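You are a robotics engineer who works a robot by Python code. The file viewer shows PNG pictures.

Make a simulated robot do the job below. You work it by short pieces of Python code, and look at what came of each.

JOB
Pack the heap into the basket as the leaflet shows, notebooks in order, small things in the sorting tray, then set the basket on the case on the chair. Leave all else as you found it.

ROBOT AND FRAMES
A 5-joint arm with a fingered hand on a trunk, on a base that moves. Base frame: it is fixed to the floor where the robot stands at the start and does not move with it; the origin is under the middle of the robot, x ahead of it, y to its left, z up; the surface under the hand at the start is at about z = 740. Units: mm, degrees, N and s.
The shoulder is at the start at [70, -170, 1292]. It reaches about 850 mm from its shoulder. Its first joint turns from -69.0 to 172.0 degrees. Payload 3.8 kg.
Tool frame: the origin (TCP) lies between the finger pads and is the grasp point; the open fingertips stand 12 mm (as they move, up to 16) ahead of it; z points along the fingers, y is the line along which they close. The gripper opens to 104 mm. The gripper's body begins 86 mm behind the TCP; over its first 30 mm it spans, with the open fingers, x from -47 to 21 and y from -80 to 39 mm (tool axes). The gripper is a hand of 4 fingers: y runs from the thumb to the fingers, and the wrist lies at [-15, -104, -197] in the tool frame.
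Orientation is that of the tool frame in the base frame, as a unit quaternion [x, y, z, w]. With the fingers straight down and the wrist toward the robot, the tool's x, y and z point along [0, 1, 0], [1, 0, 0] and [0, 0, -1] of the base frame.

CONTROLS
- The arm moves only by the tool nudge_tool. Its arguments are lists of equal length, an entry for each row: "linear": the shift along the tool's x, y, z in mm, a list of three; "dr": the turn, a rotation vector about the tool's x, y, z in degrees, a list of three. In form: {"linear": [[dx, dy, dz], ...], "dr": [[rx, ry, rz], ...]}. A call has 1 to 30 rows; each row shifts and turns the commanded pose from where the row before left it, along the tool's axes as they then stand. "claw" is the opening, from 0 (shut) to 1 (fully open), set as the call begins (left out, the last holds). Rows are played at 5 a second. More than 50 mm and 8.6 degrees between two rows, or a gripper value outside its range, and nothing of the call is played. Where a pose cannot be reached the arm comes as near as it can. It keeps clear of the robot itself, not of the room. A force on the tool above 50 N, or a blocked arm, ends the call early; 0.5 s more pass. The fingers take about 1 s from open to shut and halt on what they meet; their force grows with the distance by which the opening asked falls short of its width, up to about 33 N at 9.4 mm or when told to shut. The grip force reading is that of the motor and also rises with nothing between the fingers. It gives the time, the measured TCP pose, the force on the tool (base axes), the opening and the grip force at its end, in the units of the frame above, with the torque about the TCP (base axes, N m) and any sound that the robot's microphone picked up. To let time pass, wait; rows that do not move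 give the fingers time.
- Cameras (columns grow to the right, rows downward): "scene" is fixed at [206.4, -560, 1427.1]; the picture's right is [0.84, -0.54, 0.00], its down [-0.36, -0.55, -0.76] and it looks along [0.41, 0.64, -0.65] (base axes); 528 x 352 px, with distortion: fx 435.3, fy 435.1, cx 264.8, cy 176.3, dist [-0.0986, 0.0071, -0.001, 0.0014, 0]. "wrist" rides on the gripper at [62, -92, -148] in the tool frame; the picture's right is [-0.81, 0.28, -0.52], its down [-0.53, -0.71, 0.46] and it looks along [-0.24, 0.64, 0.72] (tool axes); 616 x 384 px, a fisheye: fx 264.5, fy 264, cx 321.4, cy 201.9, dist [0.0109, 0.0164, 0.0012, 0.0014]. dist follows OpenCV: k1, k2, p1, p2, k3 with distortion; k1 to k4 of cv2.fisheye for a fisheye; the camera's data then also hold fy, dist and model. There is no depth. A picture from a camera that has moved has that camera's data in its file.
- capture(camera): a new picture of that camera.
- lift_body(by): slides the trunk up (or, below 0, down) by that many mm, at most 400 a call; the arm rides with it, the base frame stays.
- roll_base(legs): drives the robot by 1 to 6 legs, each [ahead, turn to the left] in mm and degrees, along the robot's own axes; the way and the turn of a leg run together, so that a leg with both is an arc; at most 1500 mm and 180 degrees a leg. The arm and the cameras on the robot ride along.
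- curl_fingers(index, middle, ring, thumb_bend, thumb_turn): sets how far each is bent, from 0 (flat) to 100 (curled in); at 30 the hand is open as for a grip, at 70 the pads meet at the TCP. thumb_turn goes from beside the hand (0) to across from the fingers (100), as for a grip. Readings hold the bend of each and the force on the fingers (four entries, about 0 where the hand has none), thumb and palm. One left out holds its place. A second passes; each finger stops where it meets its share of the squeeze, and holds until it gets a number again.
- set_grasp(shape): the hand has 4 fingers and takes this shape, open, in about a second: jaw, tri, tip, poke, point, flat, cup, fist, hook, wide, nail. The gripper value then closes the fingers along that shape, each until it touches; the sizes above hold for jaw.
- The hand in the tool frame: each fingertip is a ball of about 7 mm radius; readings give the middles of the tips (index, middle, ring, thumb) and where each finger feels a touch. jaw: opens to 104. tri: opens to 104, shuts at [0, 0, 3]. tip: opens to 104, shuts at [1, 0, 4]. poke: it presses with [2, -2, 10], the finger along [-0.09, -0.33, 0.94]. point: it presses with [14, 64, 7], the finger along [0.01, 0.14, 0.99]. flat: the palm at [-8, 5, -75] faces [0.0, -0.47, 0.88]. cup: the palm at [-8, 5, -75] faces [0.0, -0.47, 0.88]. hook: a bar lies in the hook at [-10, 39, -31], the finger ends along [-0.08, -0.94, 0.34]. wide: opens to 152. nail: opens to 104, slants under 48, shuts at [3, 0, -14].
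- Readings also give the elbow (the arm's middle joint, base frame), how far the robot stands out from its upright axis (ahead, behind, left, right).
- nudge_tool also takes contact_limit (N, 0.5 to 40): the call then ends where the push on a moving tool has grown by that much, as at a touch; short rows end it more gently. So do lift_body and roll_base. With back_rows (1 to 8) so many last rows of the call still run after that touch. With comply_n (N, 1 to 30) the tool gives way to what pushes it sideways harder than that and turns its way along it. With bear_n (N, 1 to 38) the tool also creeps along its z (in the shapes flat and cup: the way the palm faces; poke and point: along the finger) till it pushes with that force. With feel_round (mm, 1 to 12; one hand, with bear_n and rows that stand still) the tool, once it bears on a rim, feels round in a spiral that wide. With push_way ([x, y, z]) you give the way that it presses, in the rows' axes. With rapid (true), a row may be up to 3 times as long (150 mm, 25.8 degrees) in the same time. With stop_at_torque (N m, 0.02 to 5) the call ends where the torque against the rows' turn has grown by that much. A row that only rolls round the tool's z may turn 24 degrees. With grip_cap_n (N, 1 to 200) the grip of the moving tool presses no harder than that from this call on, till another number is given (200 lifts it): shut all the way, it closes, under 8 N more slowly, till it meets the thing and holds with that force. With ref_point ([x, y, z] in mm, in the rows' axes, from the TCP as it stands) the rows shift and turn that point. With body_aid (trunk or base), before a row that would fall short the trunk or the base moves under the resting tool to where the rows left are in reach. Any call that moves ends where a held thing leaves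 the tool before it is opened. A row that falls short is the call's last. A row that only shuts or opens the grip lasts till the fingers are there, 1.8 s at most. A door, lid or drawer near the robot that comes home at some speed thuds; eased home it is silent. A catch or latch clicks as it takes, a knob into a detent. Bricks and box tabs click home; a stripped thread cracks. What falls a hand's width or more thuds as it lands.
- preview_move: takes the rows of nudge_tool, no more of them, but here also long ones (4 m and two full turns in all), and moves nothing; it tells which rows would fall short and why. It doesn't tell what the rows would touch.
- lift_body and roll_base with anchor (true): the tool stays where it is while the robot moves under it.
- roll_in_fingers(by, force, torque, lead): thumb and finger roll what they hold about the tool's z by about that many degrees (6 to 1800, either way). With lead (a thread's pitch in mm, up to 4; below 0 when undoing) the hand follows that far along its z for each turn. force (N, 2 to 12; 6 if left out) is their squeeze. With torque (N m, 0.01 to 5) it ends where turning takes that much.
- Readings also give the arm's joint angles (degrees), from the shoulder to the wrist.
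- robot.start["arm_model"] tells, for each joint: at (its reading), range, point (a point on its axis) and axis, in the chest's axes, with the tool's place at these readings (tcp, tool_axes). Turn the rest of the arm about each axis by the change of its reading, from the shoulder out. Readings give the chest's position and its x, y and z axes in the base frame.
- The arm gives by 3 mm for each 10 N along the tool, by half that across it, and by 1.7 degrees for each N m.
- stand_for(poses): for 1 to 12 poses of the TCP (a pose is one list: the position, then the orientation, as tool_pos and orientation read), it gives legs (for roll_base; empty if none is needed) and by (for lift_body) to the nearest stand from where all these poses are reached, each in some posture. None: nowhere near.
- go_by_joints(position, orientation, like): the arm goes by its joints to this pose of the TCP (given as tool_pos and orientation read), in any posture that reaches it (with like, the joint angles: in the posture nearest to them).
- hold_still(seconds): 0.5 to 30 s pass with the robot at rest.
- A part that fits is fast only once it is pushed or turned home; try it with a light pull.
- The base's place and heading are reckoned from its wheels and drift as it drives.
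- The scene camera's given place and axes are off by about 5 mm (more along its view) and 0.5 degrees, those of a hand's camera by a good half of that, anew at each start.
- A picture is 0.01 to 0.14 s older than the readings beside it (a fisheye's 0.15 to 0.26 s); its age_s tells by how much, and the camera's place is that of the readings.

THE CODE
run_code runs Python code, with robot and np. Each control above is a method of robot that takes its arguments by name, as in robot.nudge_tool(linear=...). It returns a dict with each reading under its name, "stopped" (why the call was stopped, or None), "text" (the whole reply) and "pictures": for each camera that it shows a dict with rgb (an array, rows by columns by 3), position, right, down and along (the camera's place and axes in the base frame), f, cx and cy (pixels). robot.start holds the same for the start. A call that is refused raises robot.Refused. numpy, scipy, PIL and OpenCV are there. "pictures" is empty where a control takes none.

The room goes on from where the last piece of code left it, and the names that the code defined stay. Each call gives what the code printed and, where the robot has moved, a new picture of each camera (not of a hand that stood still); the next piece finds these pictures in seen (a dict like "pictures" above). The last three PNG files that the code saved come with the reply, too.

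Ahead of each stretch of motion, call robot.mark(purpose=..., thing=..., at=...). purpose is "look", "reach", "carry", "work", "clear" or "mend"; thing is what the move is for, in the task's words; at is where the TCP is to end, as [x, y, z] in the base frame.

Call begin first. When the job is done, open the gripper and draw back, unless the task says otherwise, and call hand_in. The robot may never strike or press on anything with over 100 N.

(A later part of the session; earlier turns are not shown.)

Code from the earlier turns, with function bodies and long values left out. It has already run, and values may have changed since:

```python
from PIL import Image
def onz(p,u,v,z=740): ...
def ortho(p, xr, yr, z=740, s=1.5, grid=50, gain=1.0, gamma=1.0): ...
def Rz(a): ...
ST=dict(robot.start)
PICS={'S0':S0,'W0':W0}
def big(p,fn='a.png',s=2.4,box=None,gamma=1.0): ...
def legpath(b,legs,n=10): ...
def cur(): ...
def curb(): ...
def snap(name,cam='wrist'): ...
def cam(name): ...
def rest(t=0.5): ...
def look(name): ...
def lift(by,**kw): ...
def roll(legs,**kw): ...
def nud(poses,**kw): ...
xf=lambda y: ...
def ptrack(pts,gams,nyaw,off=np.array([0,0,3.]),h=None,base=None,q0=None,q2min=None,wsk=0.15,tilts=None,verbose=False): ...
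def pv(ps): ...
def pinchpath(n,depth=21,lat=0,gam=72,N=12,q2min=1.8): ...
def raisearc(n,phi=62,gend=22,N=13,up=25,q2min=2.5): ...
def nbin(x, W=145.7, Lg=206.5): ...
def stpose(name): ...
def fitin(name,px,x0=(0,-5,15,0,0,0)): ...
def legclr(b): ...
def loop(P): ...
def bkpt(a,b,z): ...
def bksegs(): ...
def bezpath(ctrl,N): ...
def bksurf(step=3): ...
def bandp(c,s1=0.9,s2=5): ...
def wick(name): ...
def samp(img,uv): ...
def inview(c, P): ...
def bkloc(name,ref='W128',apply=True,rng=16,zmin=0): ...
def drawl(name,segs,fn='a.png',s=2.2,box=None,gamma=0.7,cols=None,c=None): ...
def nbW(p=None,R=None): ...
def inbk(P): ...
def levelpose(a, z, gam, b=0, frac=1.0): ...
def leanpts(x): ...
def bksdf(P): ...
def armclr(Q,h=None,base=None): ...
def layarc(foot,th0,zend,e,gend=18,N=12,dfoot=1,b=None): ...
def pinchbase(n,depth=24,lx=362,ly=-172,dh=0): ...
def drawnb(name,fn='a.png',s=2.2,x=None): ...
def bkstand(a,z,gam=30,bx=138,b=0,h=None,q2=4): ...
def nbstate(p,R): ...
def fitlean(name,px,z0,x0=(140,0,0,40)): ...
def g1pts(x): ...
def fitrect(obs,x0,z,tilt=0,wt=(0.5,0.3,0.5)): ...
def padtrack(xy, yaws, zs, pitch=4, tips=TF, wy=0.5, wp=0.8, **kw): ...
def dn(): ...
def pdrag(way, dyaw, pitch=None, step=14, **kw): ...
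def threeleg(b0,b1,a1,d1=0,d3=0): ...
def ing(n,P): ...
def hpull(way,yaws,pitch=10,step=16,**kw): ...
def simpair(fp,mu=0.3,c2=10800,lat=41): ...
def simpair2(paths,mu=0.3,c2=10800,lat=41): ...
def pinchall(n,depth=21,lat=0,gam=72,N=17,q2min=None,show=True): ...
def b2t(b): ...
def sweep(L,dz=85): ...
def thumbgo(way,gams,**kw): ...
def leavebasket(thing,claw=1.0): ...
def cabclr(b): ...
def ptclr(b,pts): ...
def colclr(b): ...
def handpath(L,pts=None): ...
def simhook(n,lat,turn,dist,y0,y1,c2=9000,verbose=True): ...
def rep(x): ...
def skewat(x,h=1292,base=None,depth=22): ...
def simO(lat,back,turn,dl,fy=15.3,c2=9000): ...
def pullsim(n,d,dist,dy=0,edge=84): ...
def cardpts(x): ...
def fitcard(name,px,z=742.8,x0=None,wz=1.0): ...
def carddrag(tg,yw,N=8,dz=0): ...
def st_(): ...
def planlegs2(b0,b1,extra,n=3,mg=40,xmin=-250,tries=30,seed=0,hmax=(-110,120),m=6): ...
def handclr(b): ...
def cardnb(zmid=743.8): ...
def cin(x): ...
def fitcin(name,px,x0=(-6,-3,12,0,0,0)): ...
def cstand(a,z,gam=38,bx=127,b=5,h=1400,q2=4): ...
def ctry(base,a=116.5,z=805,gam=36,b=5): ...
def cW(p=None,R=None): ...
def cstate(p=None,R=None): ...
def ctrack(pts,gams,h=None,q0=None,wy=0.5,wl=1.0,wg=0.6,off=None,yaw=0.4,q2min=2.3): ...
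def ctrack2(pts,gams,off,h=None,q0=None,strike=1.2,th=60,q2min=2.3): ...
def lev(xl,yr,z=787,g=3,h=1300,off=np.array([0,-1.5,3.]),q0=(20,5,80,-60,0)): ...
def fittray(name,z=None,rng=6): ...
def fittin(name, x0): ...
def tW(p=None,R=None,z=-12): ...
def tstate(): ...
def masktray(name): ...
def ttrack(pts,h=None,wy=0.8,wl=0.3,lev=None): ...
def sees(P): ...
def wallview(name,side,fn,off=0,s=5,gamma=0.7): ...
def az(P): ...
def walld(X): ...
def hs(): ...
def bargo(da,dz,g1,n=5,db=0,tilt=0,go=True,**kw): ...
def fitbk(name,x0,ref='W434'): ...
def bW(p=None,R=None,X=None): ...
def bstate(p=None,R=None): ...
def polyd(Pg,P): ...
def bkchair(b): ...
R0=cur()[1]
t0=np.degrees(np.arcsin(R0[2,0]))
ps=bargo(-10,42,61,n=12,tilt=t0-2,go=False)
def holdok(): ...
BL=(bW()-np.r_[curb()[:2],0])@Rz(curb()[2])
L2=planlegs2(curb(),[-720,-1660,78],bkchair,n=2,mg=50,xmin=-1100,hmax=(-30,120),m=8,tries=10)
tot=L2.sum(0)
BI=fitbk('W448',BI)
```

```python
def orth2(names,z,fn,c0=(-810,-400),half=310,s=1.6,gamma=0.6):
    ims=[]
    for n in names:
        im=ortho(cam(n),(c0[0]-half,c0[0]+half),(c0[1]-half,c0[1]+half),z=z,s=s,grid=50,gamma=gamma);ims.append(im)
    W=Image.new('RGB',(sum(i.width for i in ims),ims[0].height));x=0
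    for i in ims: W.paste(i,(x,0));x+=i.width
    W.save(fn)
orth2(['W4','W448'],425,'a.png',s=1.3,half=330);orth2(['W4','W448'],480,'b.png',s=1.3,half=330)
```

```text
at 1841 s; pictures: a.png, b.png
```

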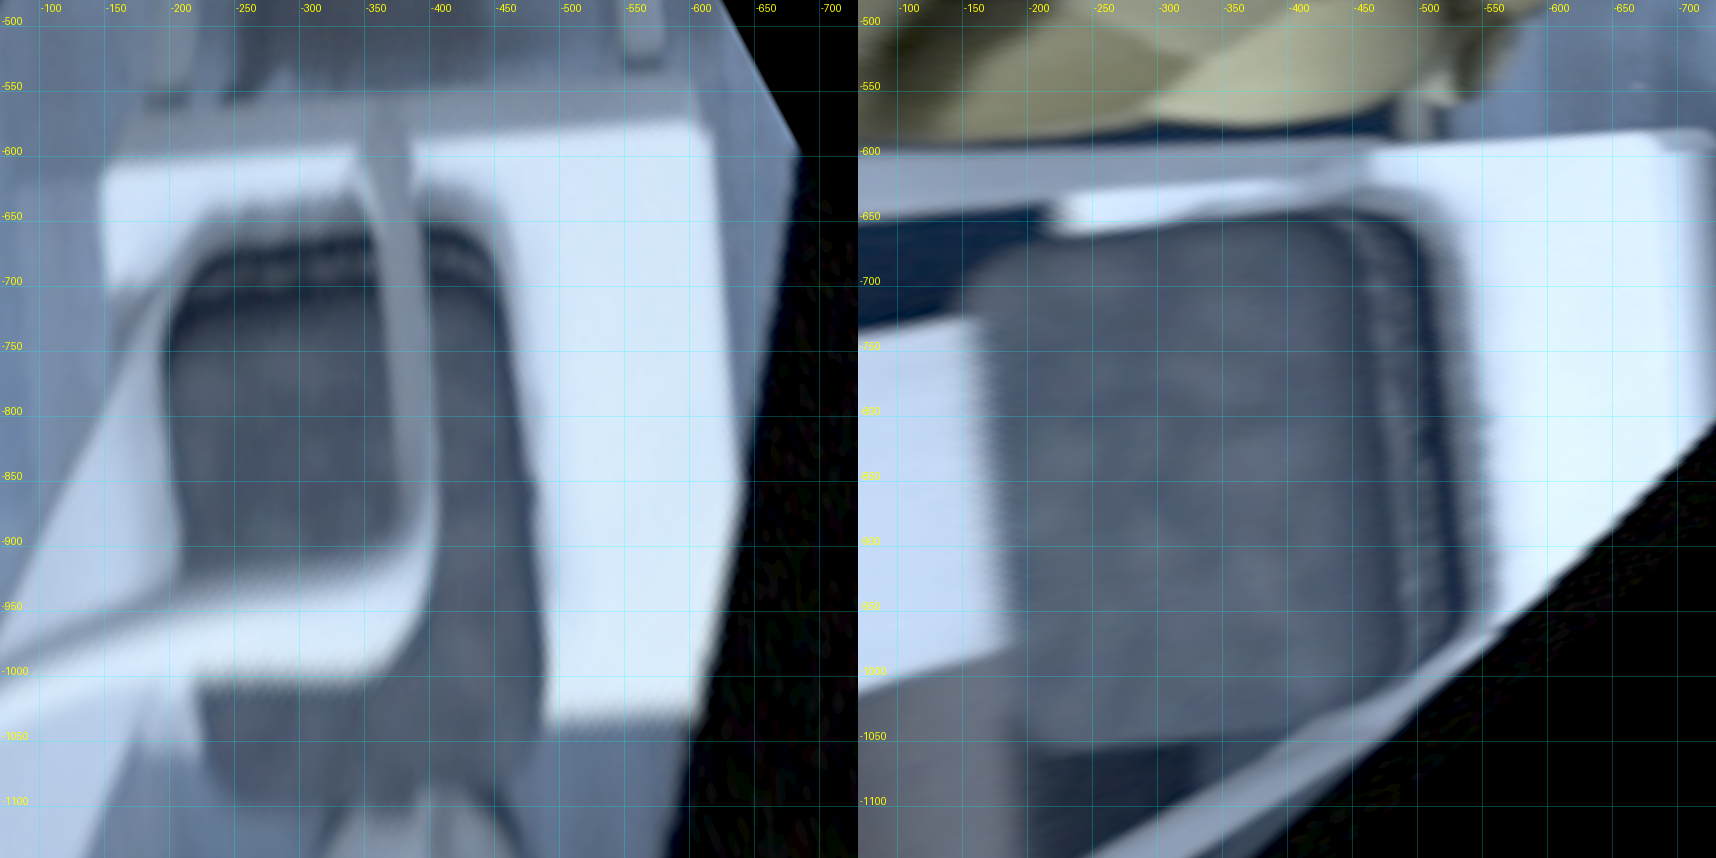

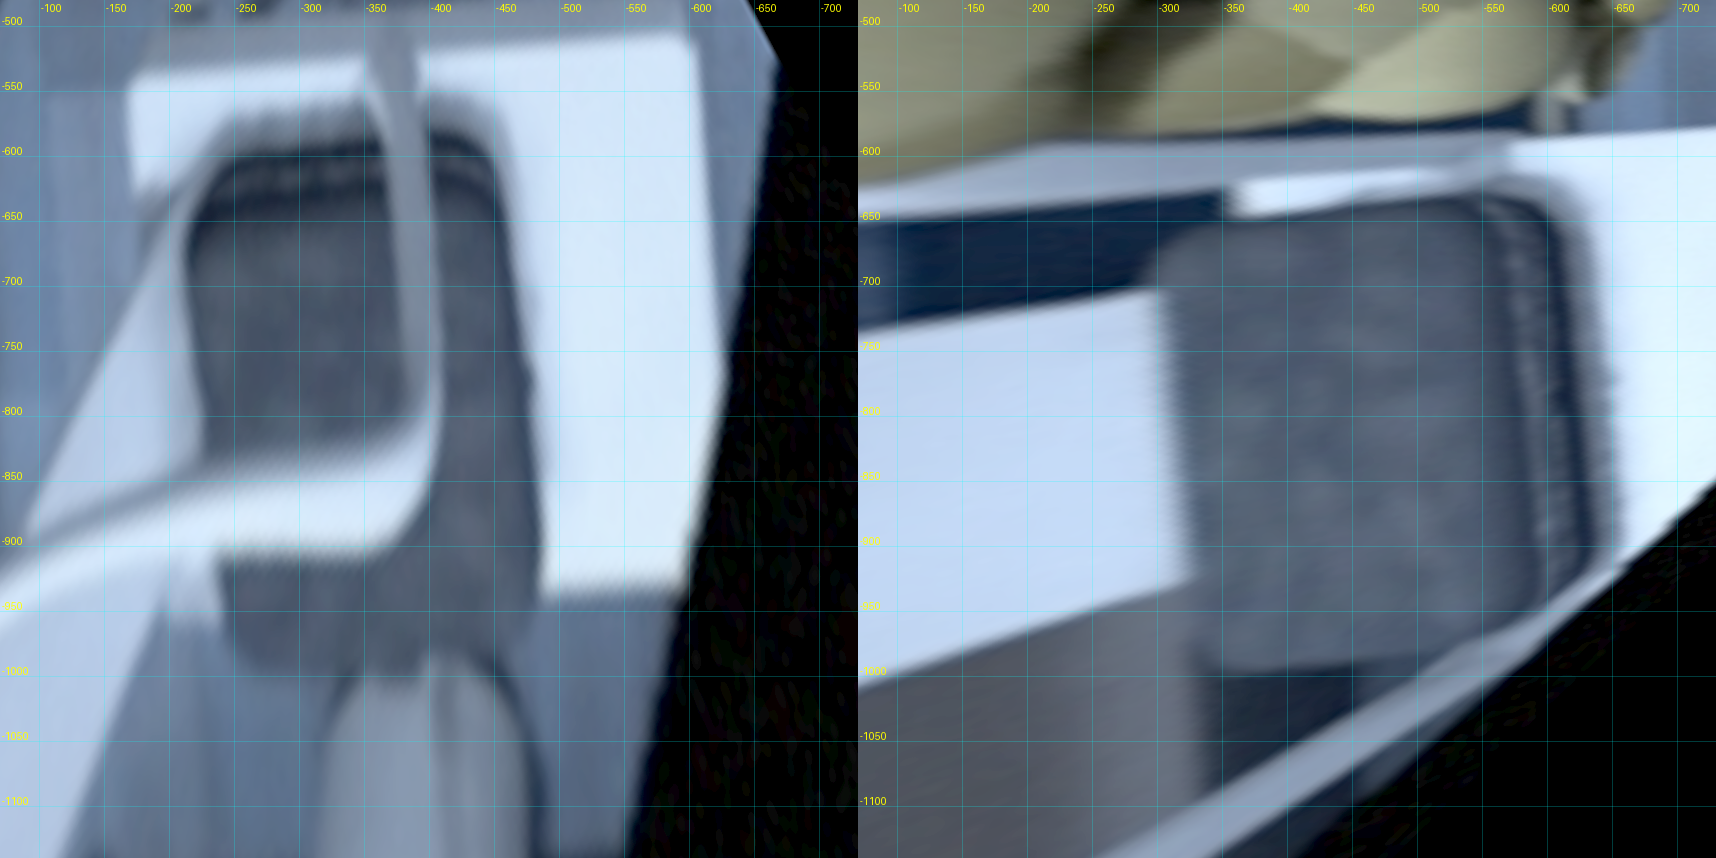

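```python
CASE=np.array([-822,-413,96.])
def cstand2():
    b=curb();M=cur()[1]@BI[1];rel=np.degrees(np.arctan2(M[1,0],M[0,0]))-b[2];loc=(Rz(-b[2])@(bW(X=np.zeros((1,3)))[0]-np.r_[b[:2],0]));hd=CASE[2]-rel
    C=np.r_[CASE[:2],0]+Rz(CASE[2])@[-38,0,0];return np.r_[(C-Rz(hd)@[loc[0],loc[1],0])[:2],hd]
bs=cstand2();pre=np.r_[bs[:2]-330*Rz(bs[2])[:2,0],bs[2]];print(bs.round(1),pre.round(1))
L=planlegs2(curb(),pre,lambda b:100,n=2,mg=50,xmin=-1100,hmax=(60,125),m=6,tries=10)
for b in legpath(curb(),L,n=3): print(b.round(),(BL[[6,7],:2]@Rz(b[2])[:2,:2].T+b[:2]).round().tolist())
```

```text
[ -884.8 -1109.5   103.7] [ -806.8 -1430.1   103.7]
legs [[42.2, 33.9], [208.4, -7.7]] cost 1.41 via [[-744.0, -1629.0, 111.0], [-807.0, -1430.0, 104.0]] col 554 extra 100
[ -741. -1670.    77.] [[-192.0, -979.0], [-453.0, -874.0]]
[ -739. -1656.    89.] [[-337.0, -871.0], [-613.0, -819.0]]
[ -740. -1642.   100.] [[-500.0, -793.0], [-781.0, -796.0]]
[ -744. -1629.   111.] [[-675.0, -749.0], [-950.0, -807.0]]
[ -768. -1564.   109.] [[-659.0, -688.0], [-937.0, -734.0]]
[ -789. -1497.   106.] [[-641.0, -627.0], [-920.0, -661.0]]
[ -807. -1430.   104.] [[-620.0, -568.0], [-900.0, -588.0]]
at 1841 s; pictures: none, as the robot has not moved
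```

```python
roll(L,contact_limit=20);holdok();look('W449');BI=fitbk('W449',BI);print(bstate());big(PICS['W449'],'a.png',s=2.2,gamma=0.7)
orth2(['W448','W449'],465,'b.png',s=1.3,half=330,c0=(-810,-450))
```

```text
t 1850.0 p [-738.5 -888.4  904.1] ypr [110.3  60.3  -7.1] q [-13.7   5.7  91.6  19.8   2. ] h 1339.1 base [ -805.9 -1427.8   102.6] F [-0.6, 0.1, -13.4] w 57.4 gf 33.4 ff [15.3, 6.5, 15.8, 0.1, 30.3, 0.1] 
    ['touch: [[6.7, -0.8, -36.0], [-10.2, -2.4, -37.9], [-25.0, -2.4, -38.9], [-3.3, -77.8, -6.3]]']
  thumb [ -2.3 -81.   -9.7] index [  5.8 -16.  -42.1] [15.3, 6.5, 15.8, 0.1, 30.3, 0.1] True
basket in hand [ 2.5 -1.7  0.4 -1.1 -0.   3.3] 0.73 8403
centre [-732. -770.  780.] yaw 98.2 far end up -8.2 left up -5.4
at 1850 s; pictures: scene, wrist, a.png, b.png
```

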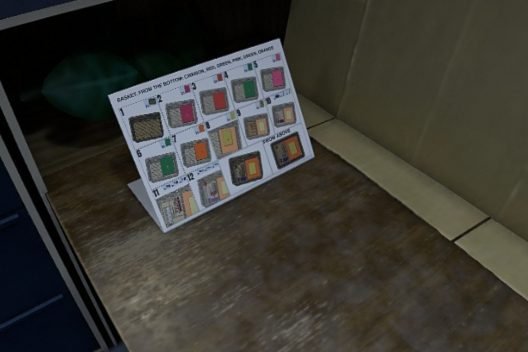

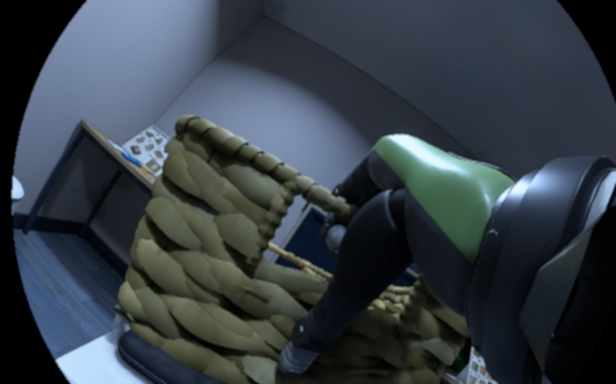

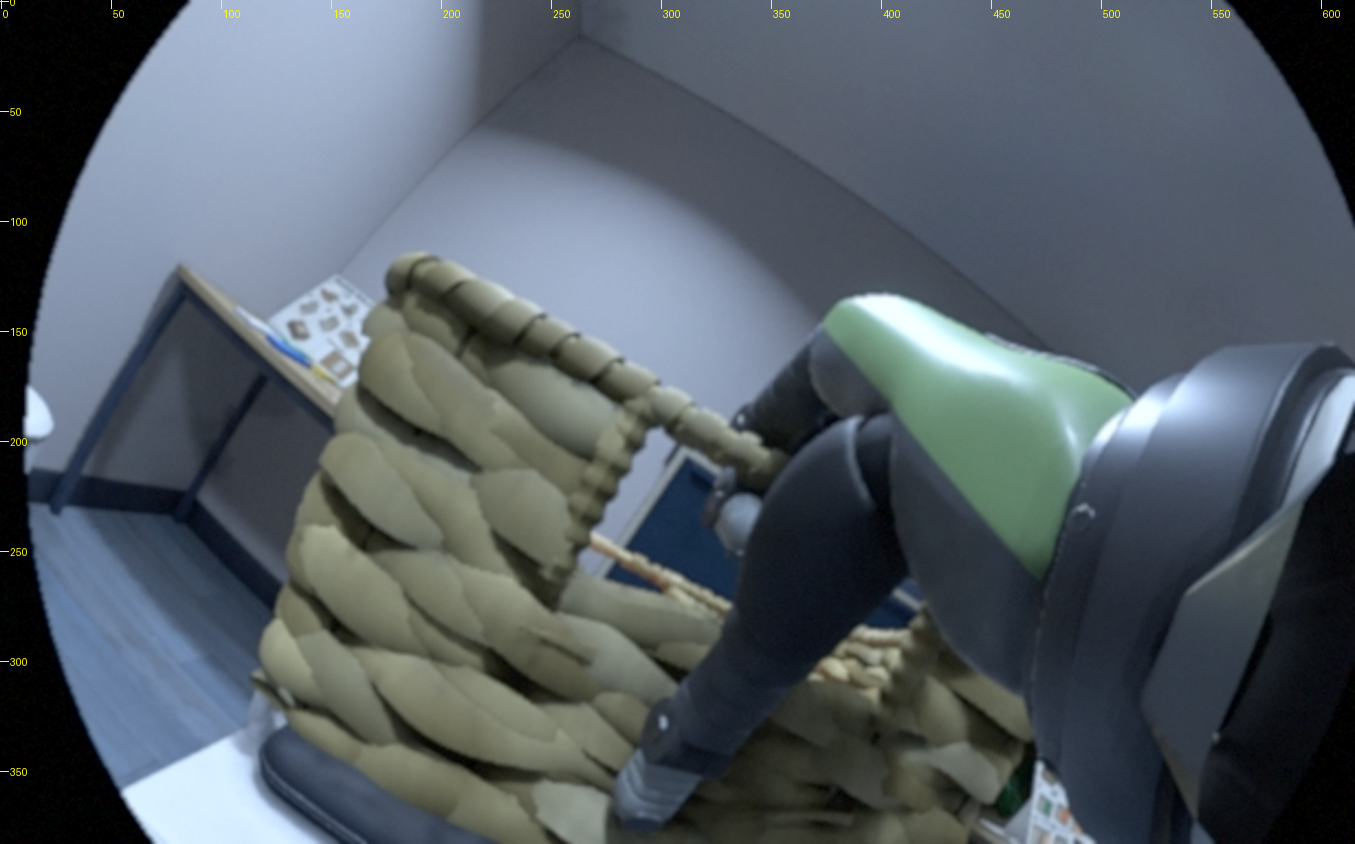

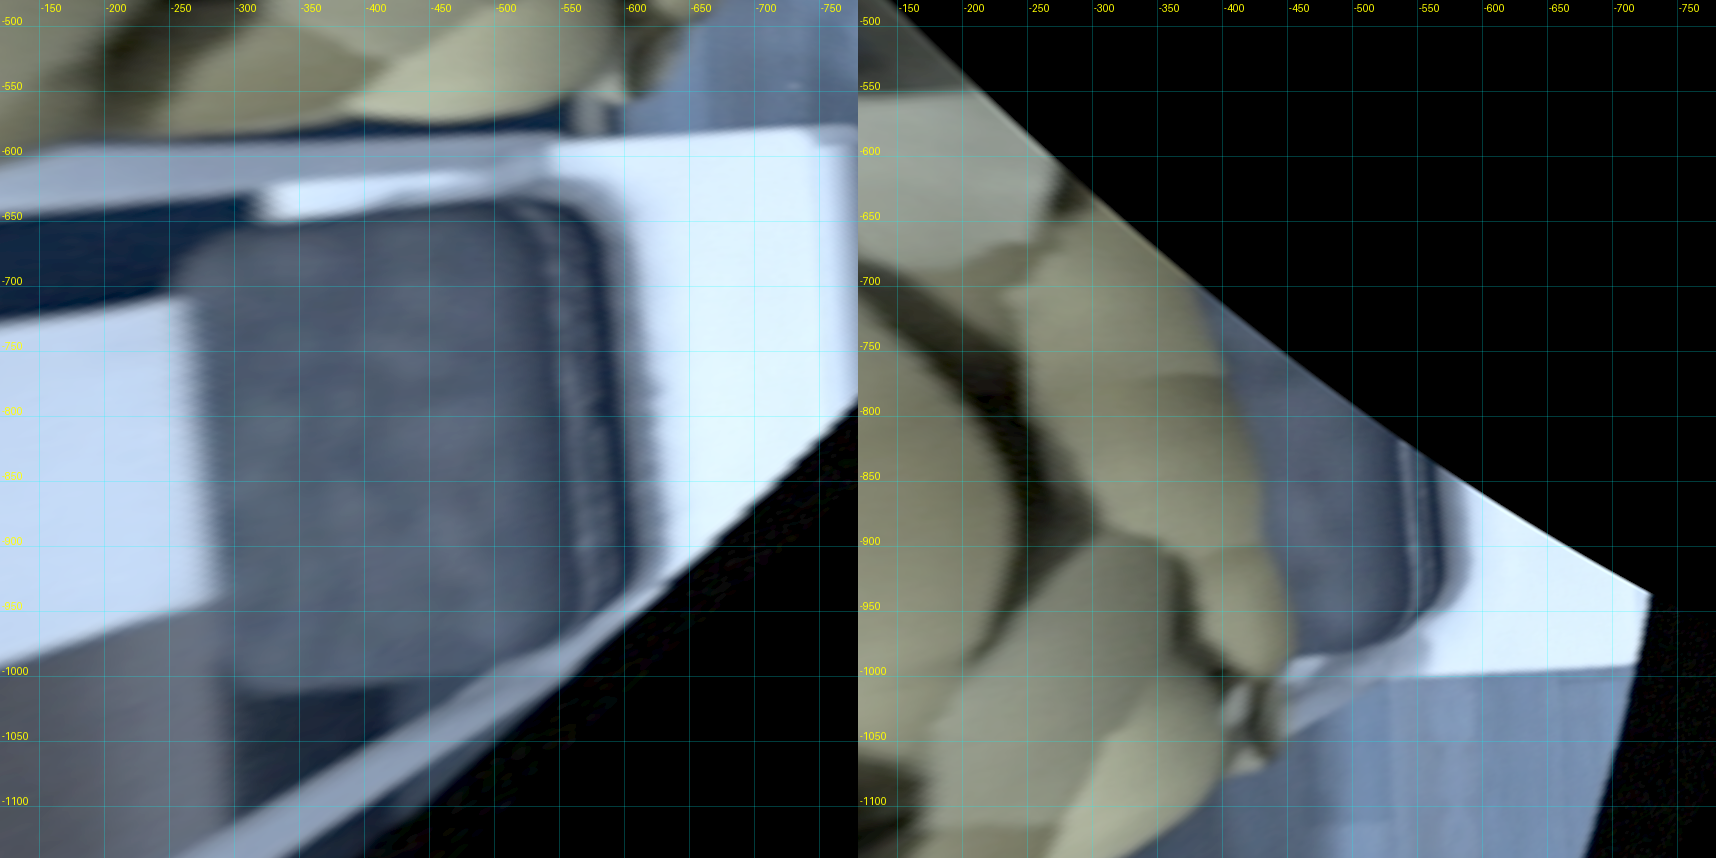

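```python
CASE=np.array([-808,-416,96.])
R0=cur()[1];t0=np.degrees(np.arcsin(R0[2,0]));print('tilt',t0)
ps=bargo(0,-95,64,n=15,tilt=t0+2.0,go=False);print(bstate(*ps[-1]),bW(*ps[-1])[:4].round().tolist())
assert pv(ps);nud(ps);holdok()
lift(-130,contact_limit=12);look('W450');holdok();BI=fitbk('W450',BI);print(bstate(),bW().round().tolist());big(PICS['W450'],'a.png',s=2.2,gamma=0.7)
orth2(['W449','W450'],465,'b.png',s=1.3,half=330,c0=(-810,-450))
```

```text
tilt -3.470887293897821
q [-3.2  3.6 56.5 47.8  2.1] wrist z 805 cam z 792
centre [-737. -761.  695.] yaw 97.6 far end up -4.4 left up -3.0 [[-833.0, -932.0, 701.0], [-600.0, -900.0, 713.0], [-641.0, -590.0, 689.0], [-874.0, -622.0, 677.0]]
15 rows: every row is in reach
t 1854.6 p [-738.9 -885.9  811.2] ypr [106.   64.   -3.1] q [-2.9  3.6 56.1 47.9  2.3] h 1339.1 base [ -805.8 -1428.3   102.7] F [0.1, 0.7, -12.7] w 57.5 gf 34.8 ff [17.3, 6.5, 13.8, 0.0, 31.4, 0.0] 
    ['touch: [[7.1, -0.9, -35.1], [-10.1, -2.1, -37.7], [-24.9, -2.2, -39.5], [-4.0, -79.5, -5.7]]']
  thumb [ -4.3 -80.8 -10. ] index [  5.  -16.1 -40.4] [17.3, 6.5, 13.8, 0.0, 31.4, 0.0] True
t 1863.7 p [-739.9 -886.5  682.4] ypr [106.4  64.   -3.4] q [-3.7  3.6 58.3 46.6  2. ] h 1203.3 base [ -805.2 -1427.9   102.7] F [-0.5, -0.1, -14.6] w 58.0 gf 34.5 ff [17.8, 6.1, 13.5, 0.1, 31.6, 0.0] 
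    ['touch: [[6.9, 0.0, -34.9], [-9.4, -1.4, -38.0], [-24.5, -1.5, -40.3], [-4.4, -78.7, -5.4]]']
  thumb [ -3.2 -80.4 -10.1] index [  5.  -16.1 -40.4] [17.9, 6.0, 13.4, 0.0, 31.4, 0.0] True
basket in hand [-1.7 -0.7 -2.2  0.1  0.6 -2. ] 0.69 8403
centre [-733. -762.  564.] yaw 95.6 far end up -4.5 left up -3.2 [[-835.0, -929.0, 570.0], [-600.0, -905.0, 583.0], [-631.0, -594.0, 558.0], [-865.0, -618.0, 545.0], [-864.0, -943.0, 703.0], [-584.0, -914.0, 719.0], [-618.0, -561.0, 691.0], [-898.0, -589.0, 675.0]]
at 1864 s; pictures: scene, wrist, a.png, b.png
```

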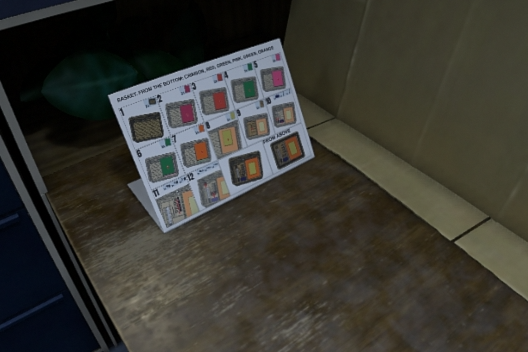

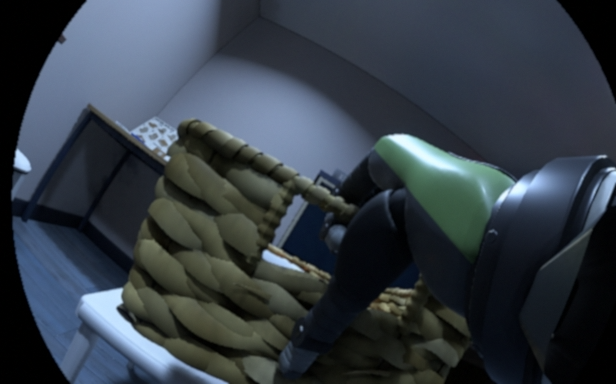

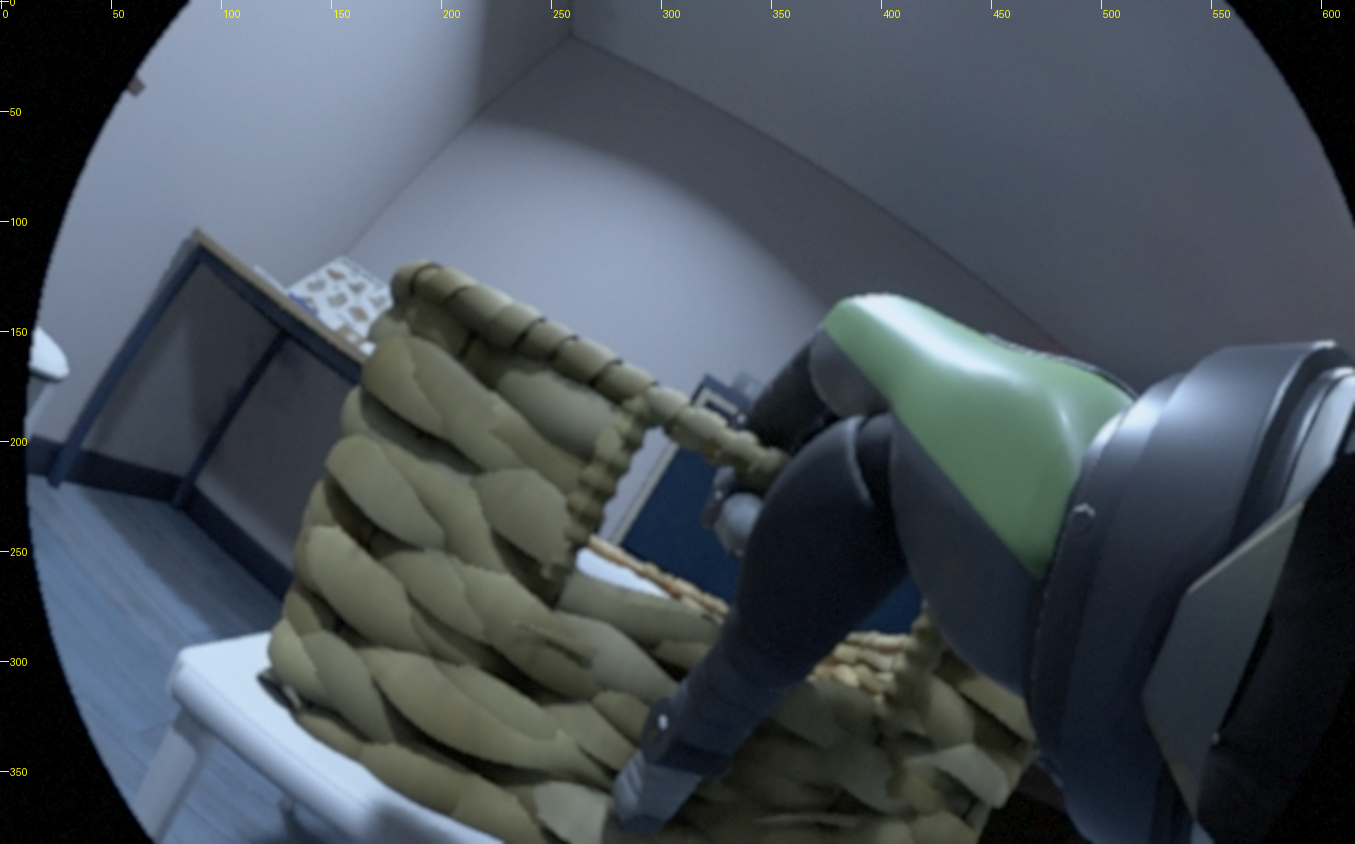

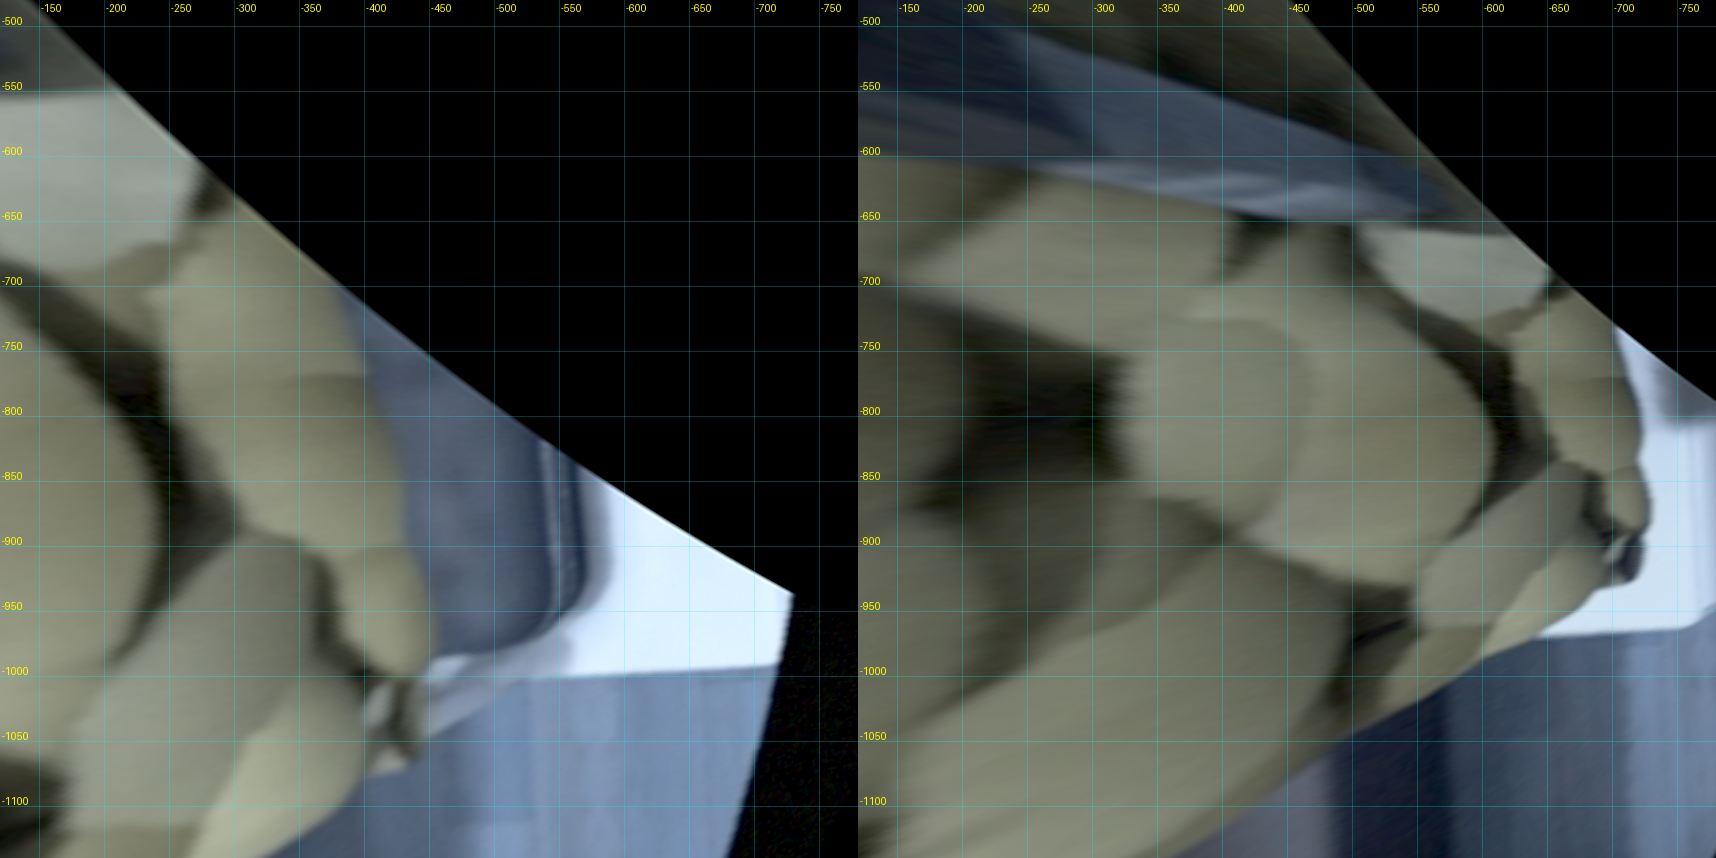

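```python
c1=cam('W449');c2=cam('W450');print(c1['position'].round(),c2['position'].round())
for z in (415,425,435,445):
    e1=[onz(c1,*uv,z)[:2] for uv in [(57,358.5),(110,332)]];e2=[onz(c2,*uv,z)[:2] for uv in [(83,294.5),(120,288)]]
    d=e1[1]-e1[0];d/=np.linalg.norm(d);print(z,np.round(e1).tolist(),np.round(e2).tolist(),'off',[round(float(d[0]*(e-e1[0])[1]-d[1]*(e-e1[0])[0]),1) for e in e2],'dir',round(np.degrees(np.arctan2(d[1],d[0])),1))
orth2(['W448','W450'],425,'a.png',s=1.3,half=330,c0=(-810,-500));orth2(['W4','W448'],660,'b.png',s=1.3,half=330,c0=(-810,-400))
```

```text
[ -752. -1077.   893.] [ -757. -1074.   658.]
415 [[-1019.0, -668.0], [-1029.0, -465.0]] [[-1016.0, -674.0], [-1023.0, -543.0]] off [-2.1, -2.6] dir 93.0
425 [[-1013.0, -677.0], [-1024.0, -478.0]] [[-1006.0, -691.0], [-1012.0, -565.0]] off [-6.7, -7.2] dir 93.0
435 [[-1007.0, -685.0], [-1018.0, -491.0]] [[-995.0, -707.0], [-1001.0, -587.0]] off [-11.4, -11.9] dir 93.0
445 [[-1002.0, -694.0], [-1012.0, -504.0]] [[-984.0, -724.0], [-990.0, -609.0]] off [-16.1, -16.5] dir 93.0
at 1864 s; pictures: a.png, b.png
```

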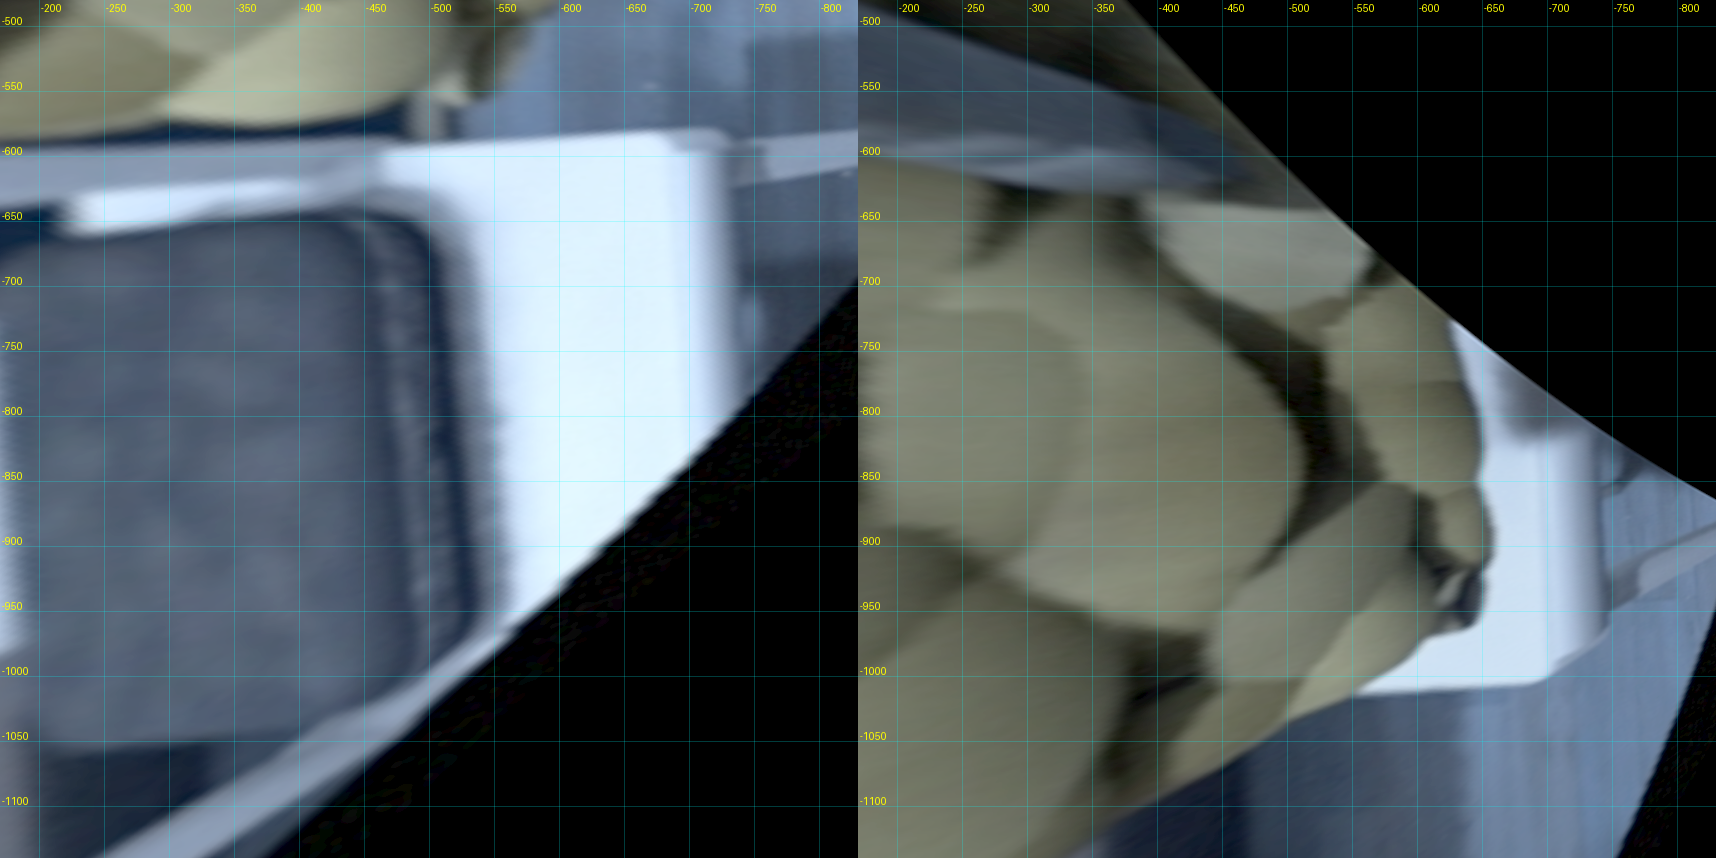

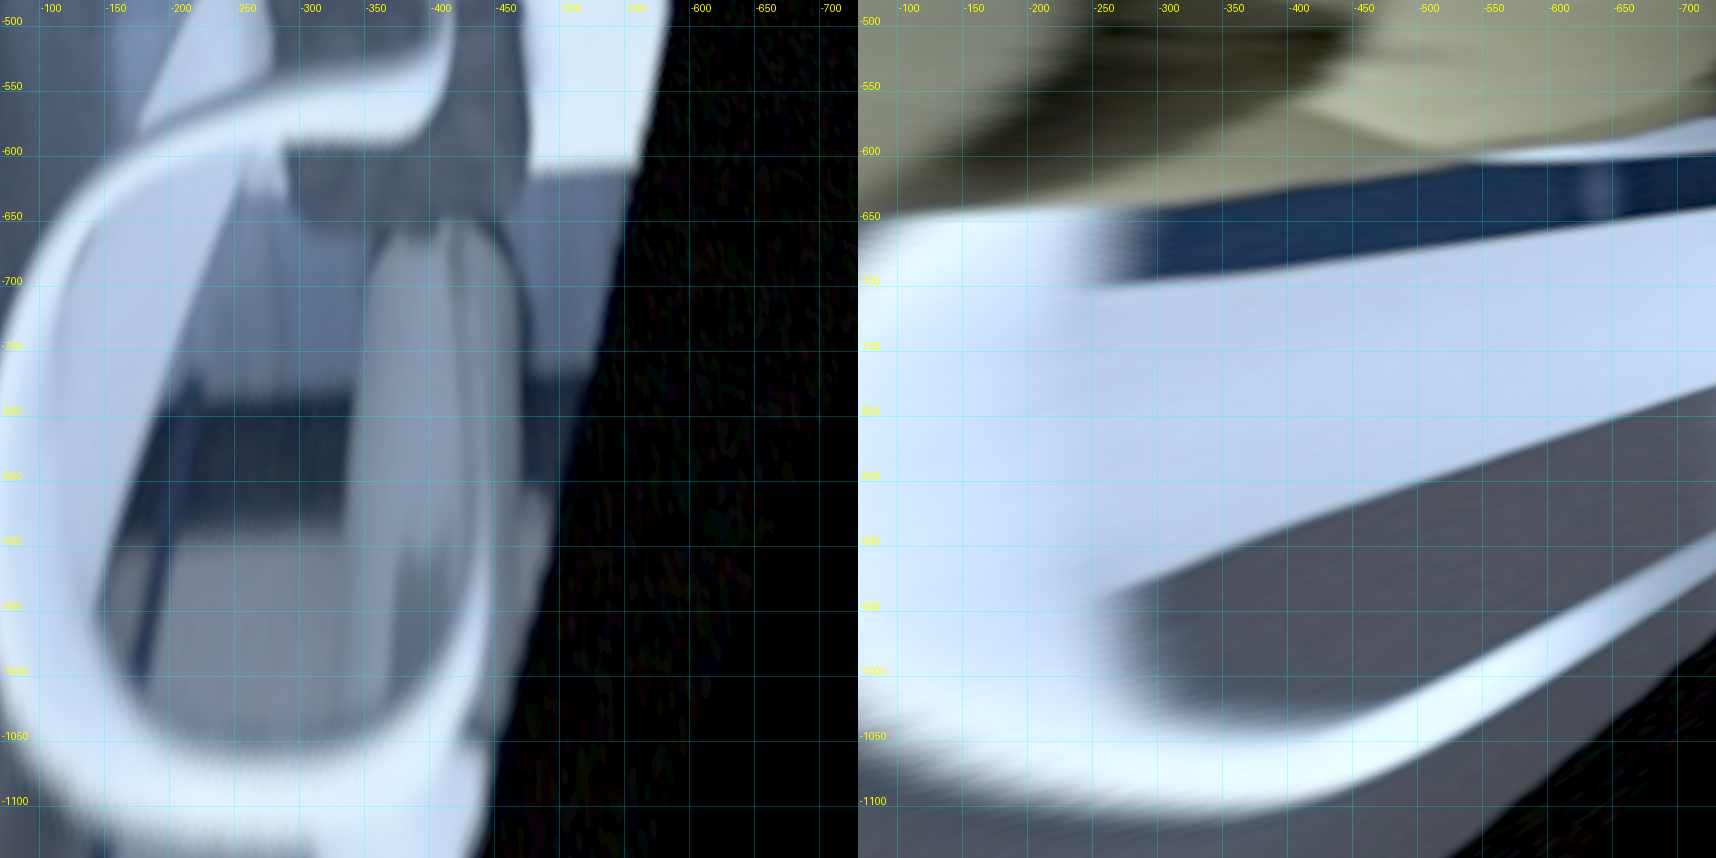

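```python
CASE=np.array([-808,-403,95.5])
roll([[235,0]],contact_limit=5);holdok();look('W451');BI=fitbk('W451',BI);print(bstate(),ST['mean force']);big(PICS['W451'],'a.png',s=2.2,gamma=0.7)
orth2(['W449','W451'],458,'b.png',s=2.0,half=200,c0=(-920,-520))
```

```text
t 1869.6 p [-793.  -650.6  682.4] ypr [106.6  64.3  -3.5] q [-3.5  3.6 57.8 47.2  2.1] h 1204.3 base [ -858.9 -1191.8   102.8] F [-1.0, 0.7, -13.3] w 58.0 gf 34.1 ff [16.6, 5.7, 14.6, 0.0, 31.2, 0.0] 
    ['touch: [[7.4, -0.7, -34.4], [-10.9, -2.2, -38.5], [-24.9, -1.9, -39.8], [-4.0, -79.2, -5.9]]']
  thumb [ -3.2 -80.4 -10.1] index [  5.  -16.1 -40.4] [16.6, 5.7, 14.6, 0.0, 31.2, 0.0] True
basket in hand [ 1.   0.1  2.  -0.1 -0.4 -1.5] 0.73 8403
centre [-785. -526.  561.] yaw 94.1 far end up -4.2 left up -3.2 [-0.08, 0.16, -13.71]
at 1870 s; pictures: scene, wrist, a.png, b.png
```

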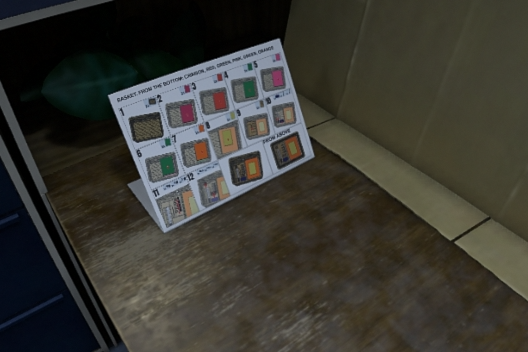

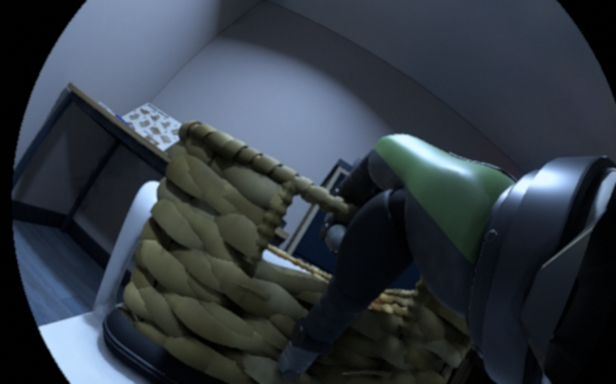

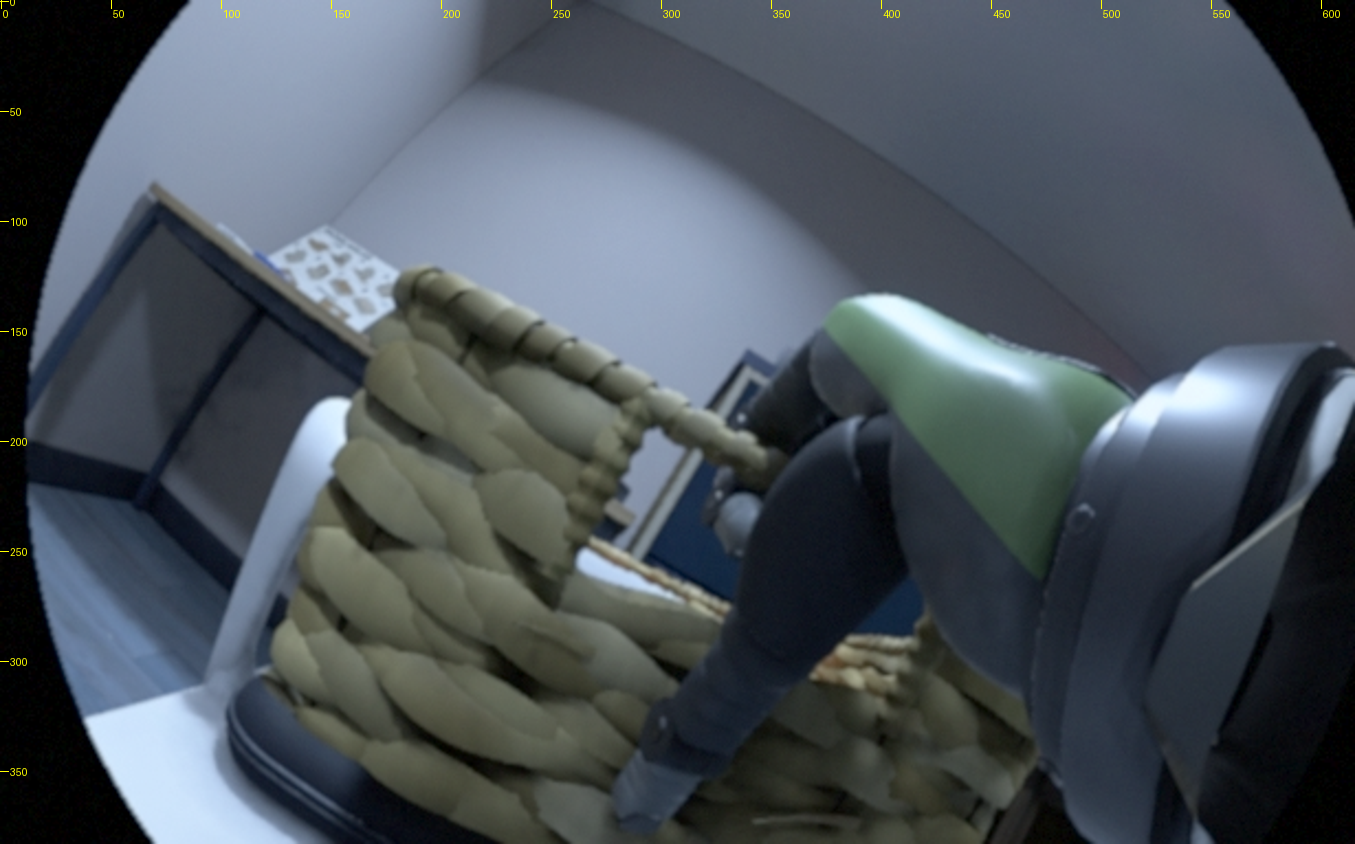

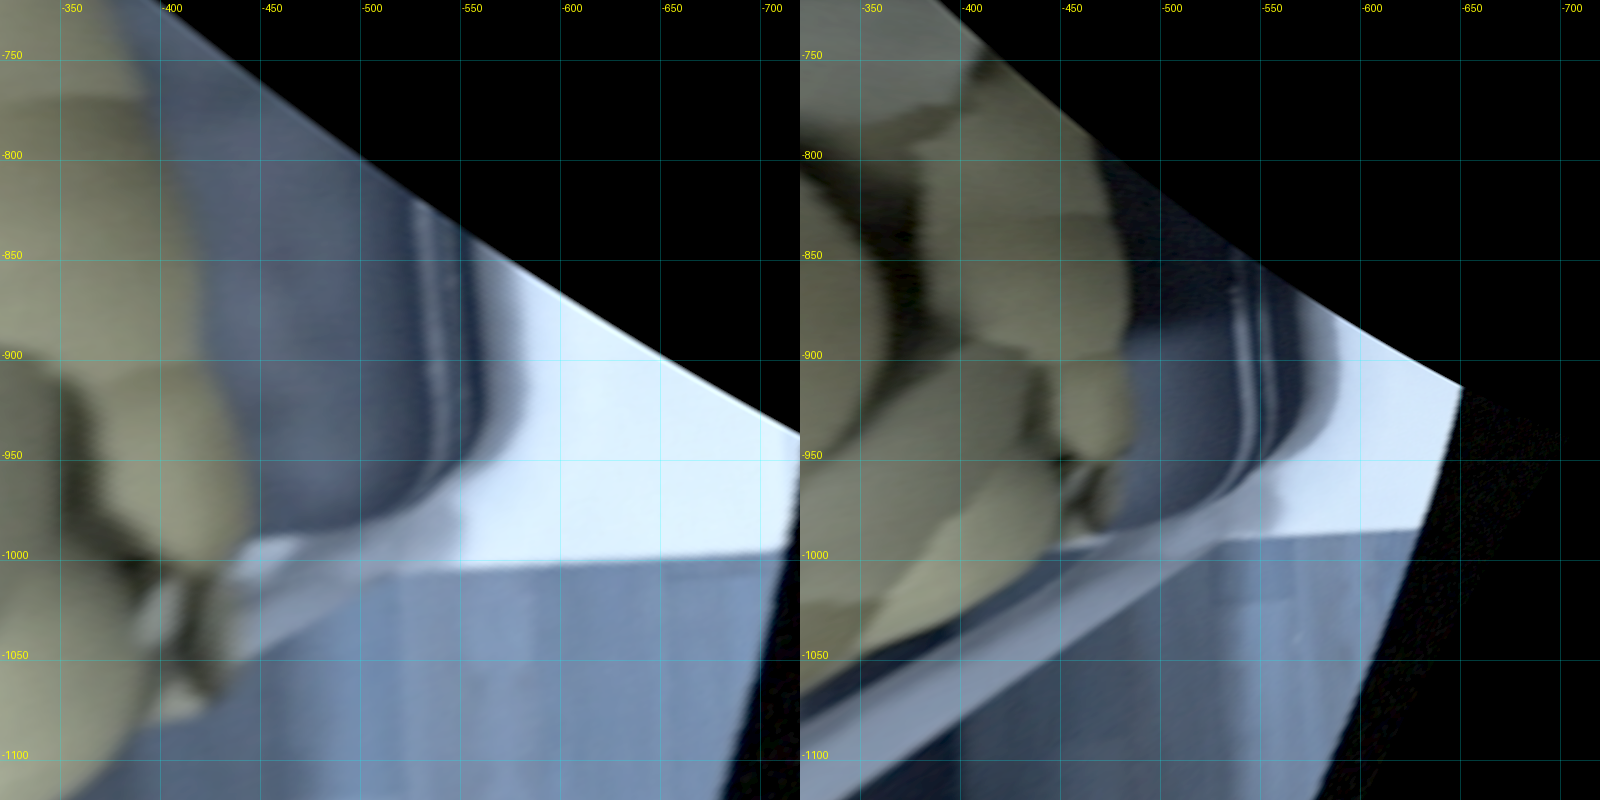

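```python
CASE=np.array([-816,-398,95.5])
roll([[90,0.4]],contact_limit=5);holdok()
R0=cur()[1];t0=np.degrees(np.arcsin(R0[2,0]))
ps=bargo(0,-30,66.5,n=8,tilt=t0+1.5,go=False);print(bstate(*ps[-1]),bW(*ps[-1])[:4].round().tolist())
assert pv(ps);nud(ps,contact_limit=5)
look('W452');holdok();BI=fitbk('W452',BI);print(bstate(),ST['mean force'],bW()[:4].round().tolist());big(PICS['W452'],'a.png',s=2.2,gamma=0.7)
orth2(['W451','W452'],450,'b.png',s=2.0,half=200,c0=(-920,-520))
```

```text
t 1872.4 p [-816.5 -561.4  678.2] ypr [107.3  63.8  -3.9] q [-3.1  3.5 56.7 47.5  1.8] h 1202.9 base [ -879.1 -1101.9   103.2] F [-0.4, -0.6, -13.6] w 58.0 gf 32.9 ff [16.4, 5.6, 14.5, 0.1, 30.7, 0.0] 
    ['touch: [[7.9, -0.4, -34.7], [-10.9, -2.1, -38.0], [-25.3, -1.8, -40.6], [-3.2, -78.7, -5.8]]']
  thumb [ -3.2 -80.4 -10.1] index [  5.  -16.1 -40.4] [16.4, 5.6, 14.5, 0.1, 30.7, 0.0] True
q [ 5.8  3.  34.2 63.7  2.8] wrist z 634 cam z 625
centre [-811. -430.  538.] yaw 94.5 far end up -2.2 left up -1.6 [[-916.0, -596.0, 541.0], [-681.0, -577.0, 548.0], [-705.0, -265.0, 536.0], [-940.0, -283.0, 529.0]]
8 rows: every row is in reach
t 1874.6 p [-819.4 -557.7  641.8] ypr [104.1  65.9  -0.9] q [ 8.9  2.7 27.5 66.8  2.4] h 1203.4 base [ -878.5 -1102.8   103.2] F [-0.5, 0.2, -13.8] w 58.0 gf 34.5 ff [18.4, 5.6, 12.6, 0.0, 31.2, 0.0] 
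    ['touch: [[6.5, 0.0, -34.9], [-10.6, -1.1, -39.3], [-25.0, -2.2, -40.5], [-4.4, -78.8, -6.2]]']
  thumb [ -3.2 -80.4 -10.1] index [  5.2 -14.9 -41.2] [18.4, 5.6, 12.9, 0.0, 31.6, 0.0] True
basket in hand [-1.7  2.6 -0.2  0.3 -0.1 -0.6] 0.73 8403
centre [-812. -431.  528.] yaw 93.6 far end up -2.6 left up -1.5 [0.13, 0.17, -13.61] [[-919.0, -595.0, 532.0], [-684.0, -580.0, 539.0], [-704.0, -267.0, 524.0], [-939.0, -282.0, 518.0]]
at 1875 s; pictures: scene, wrist, a.png, b.png
```

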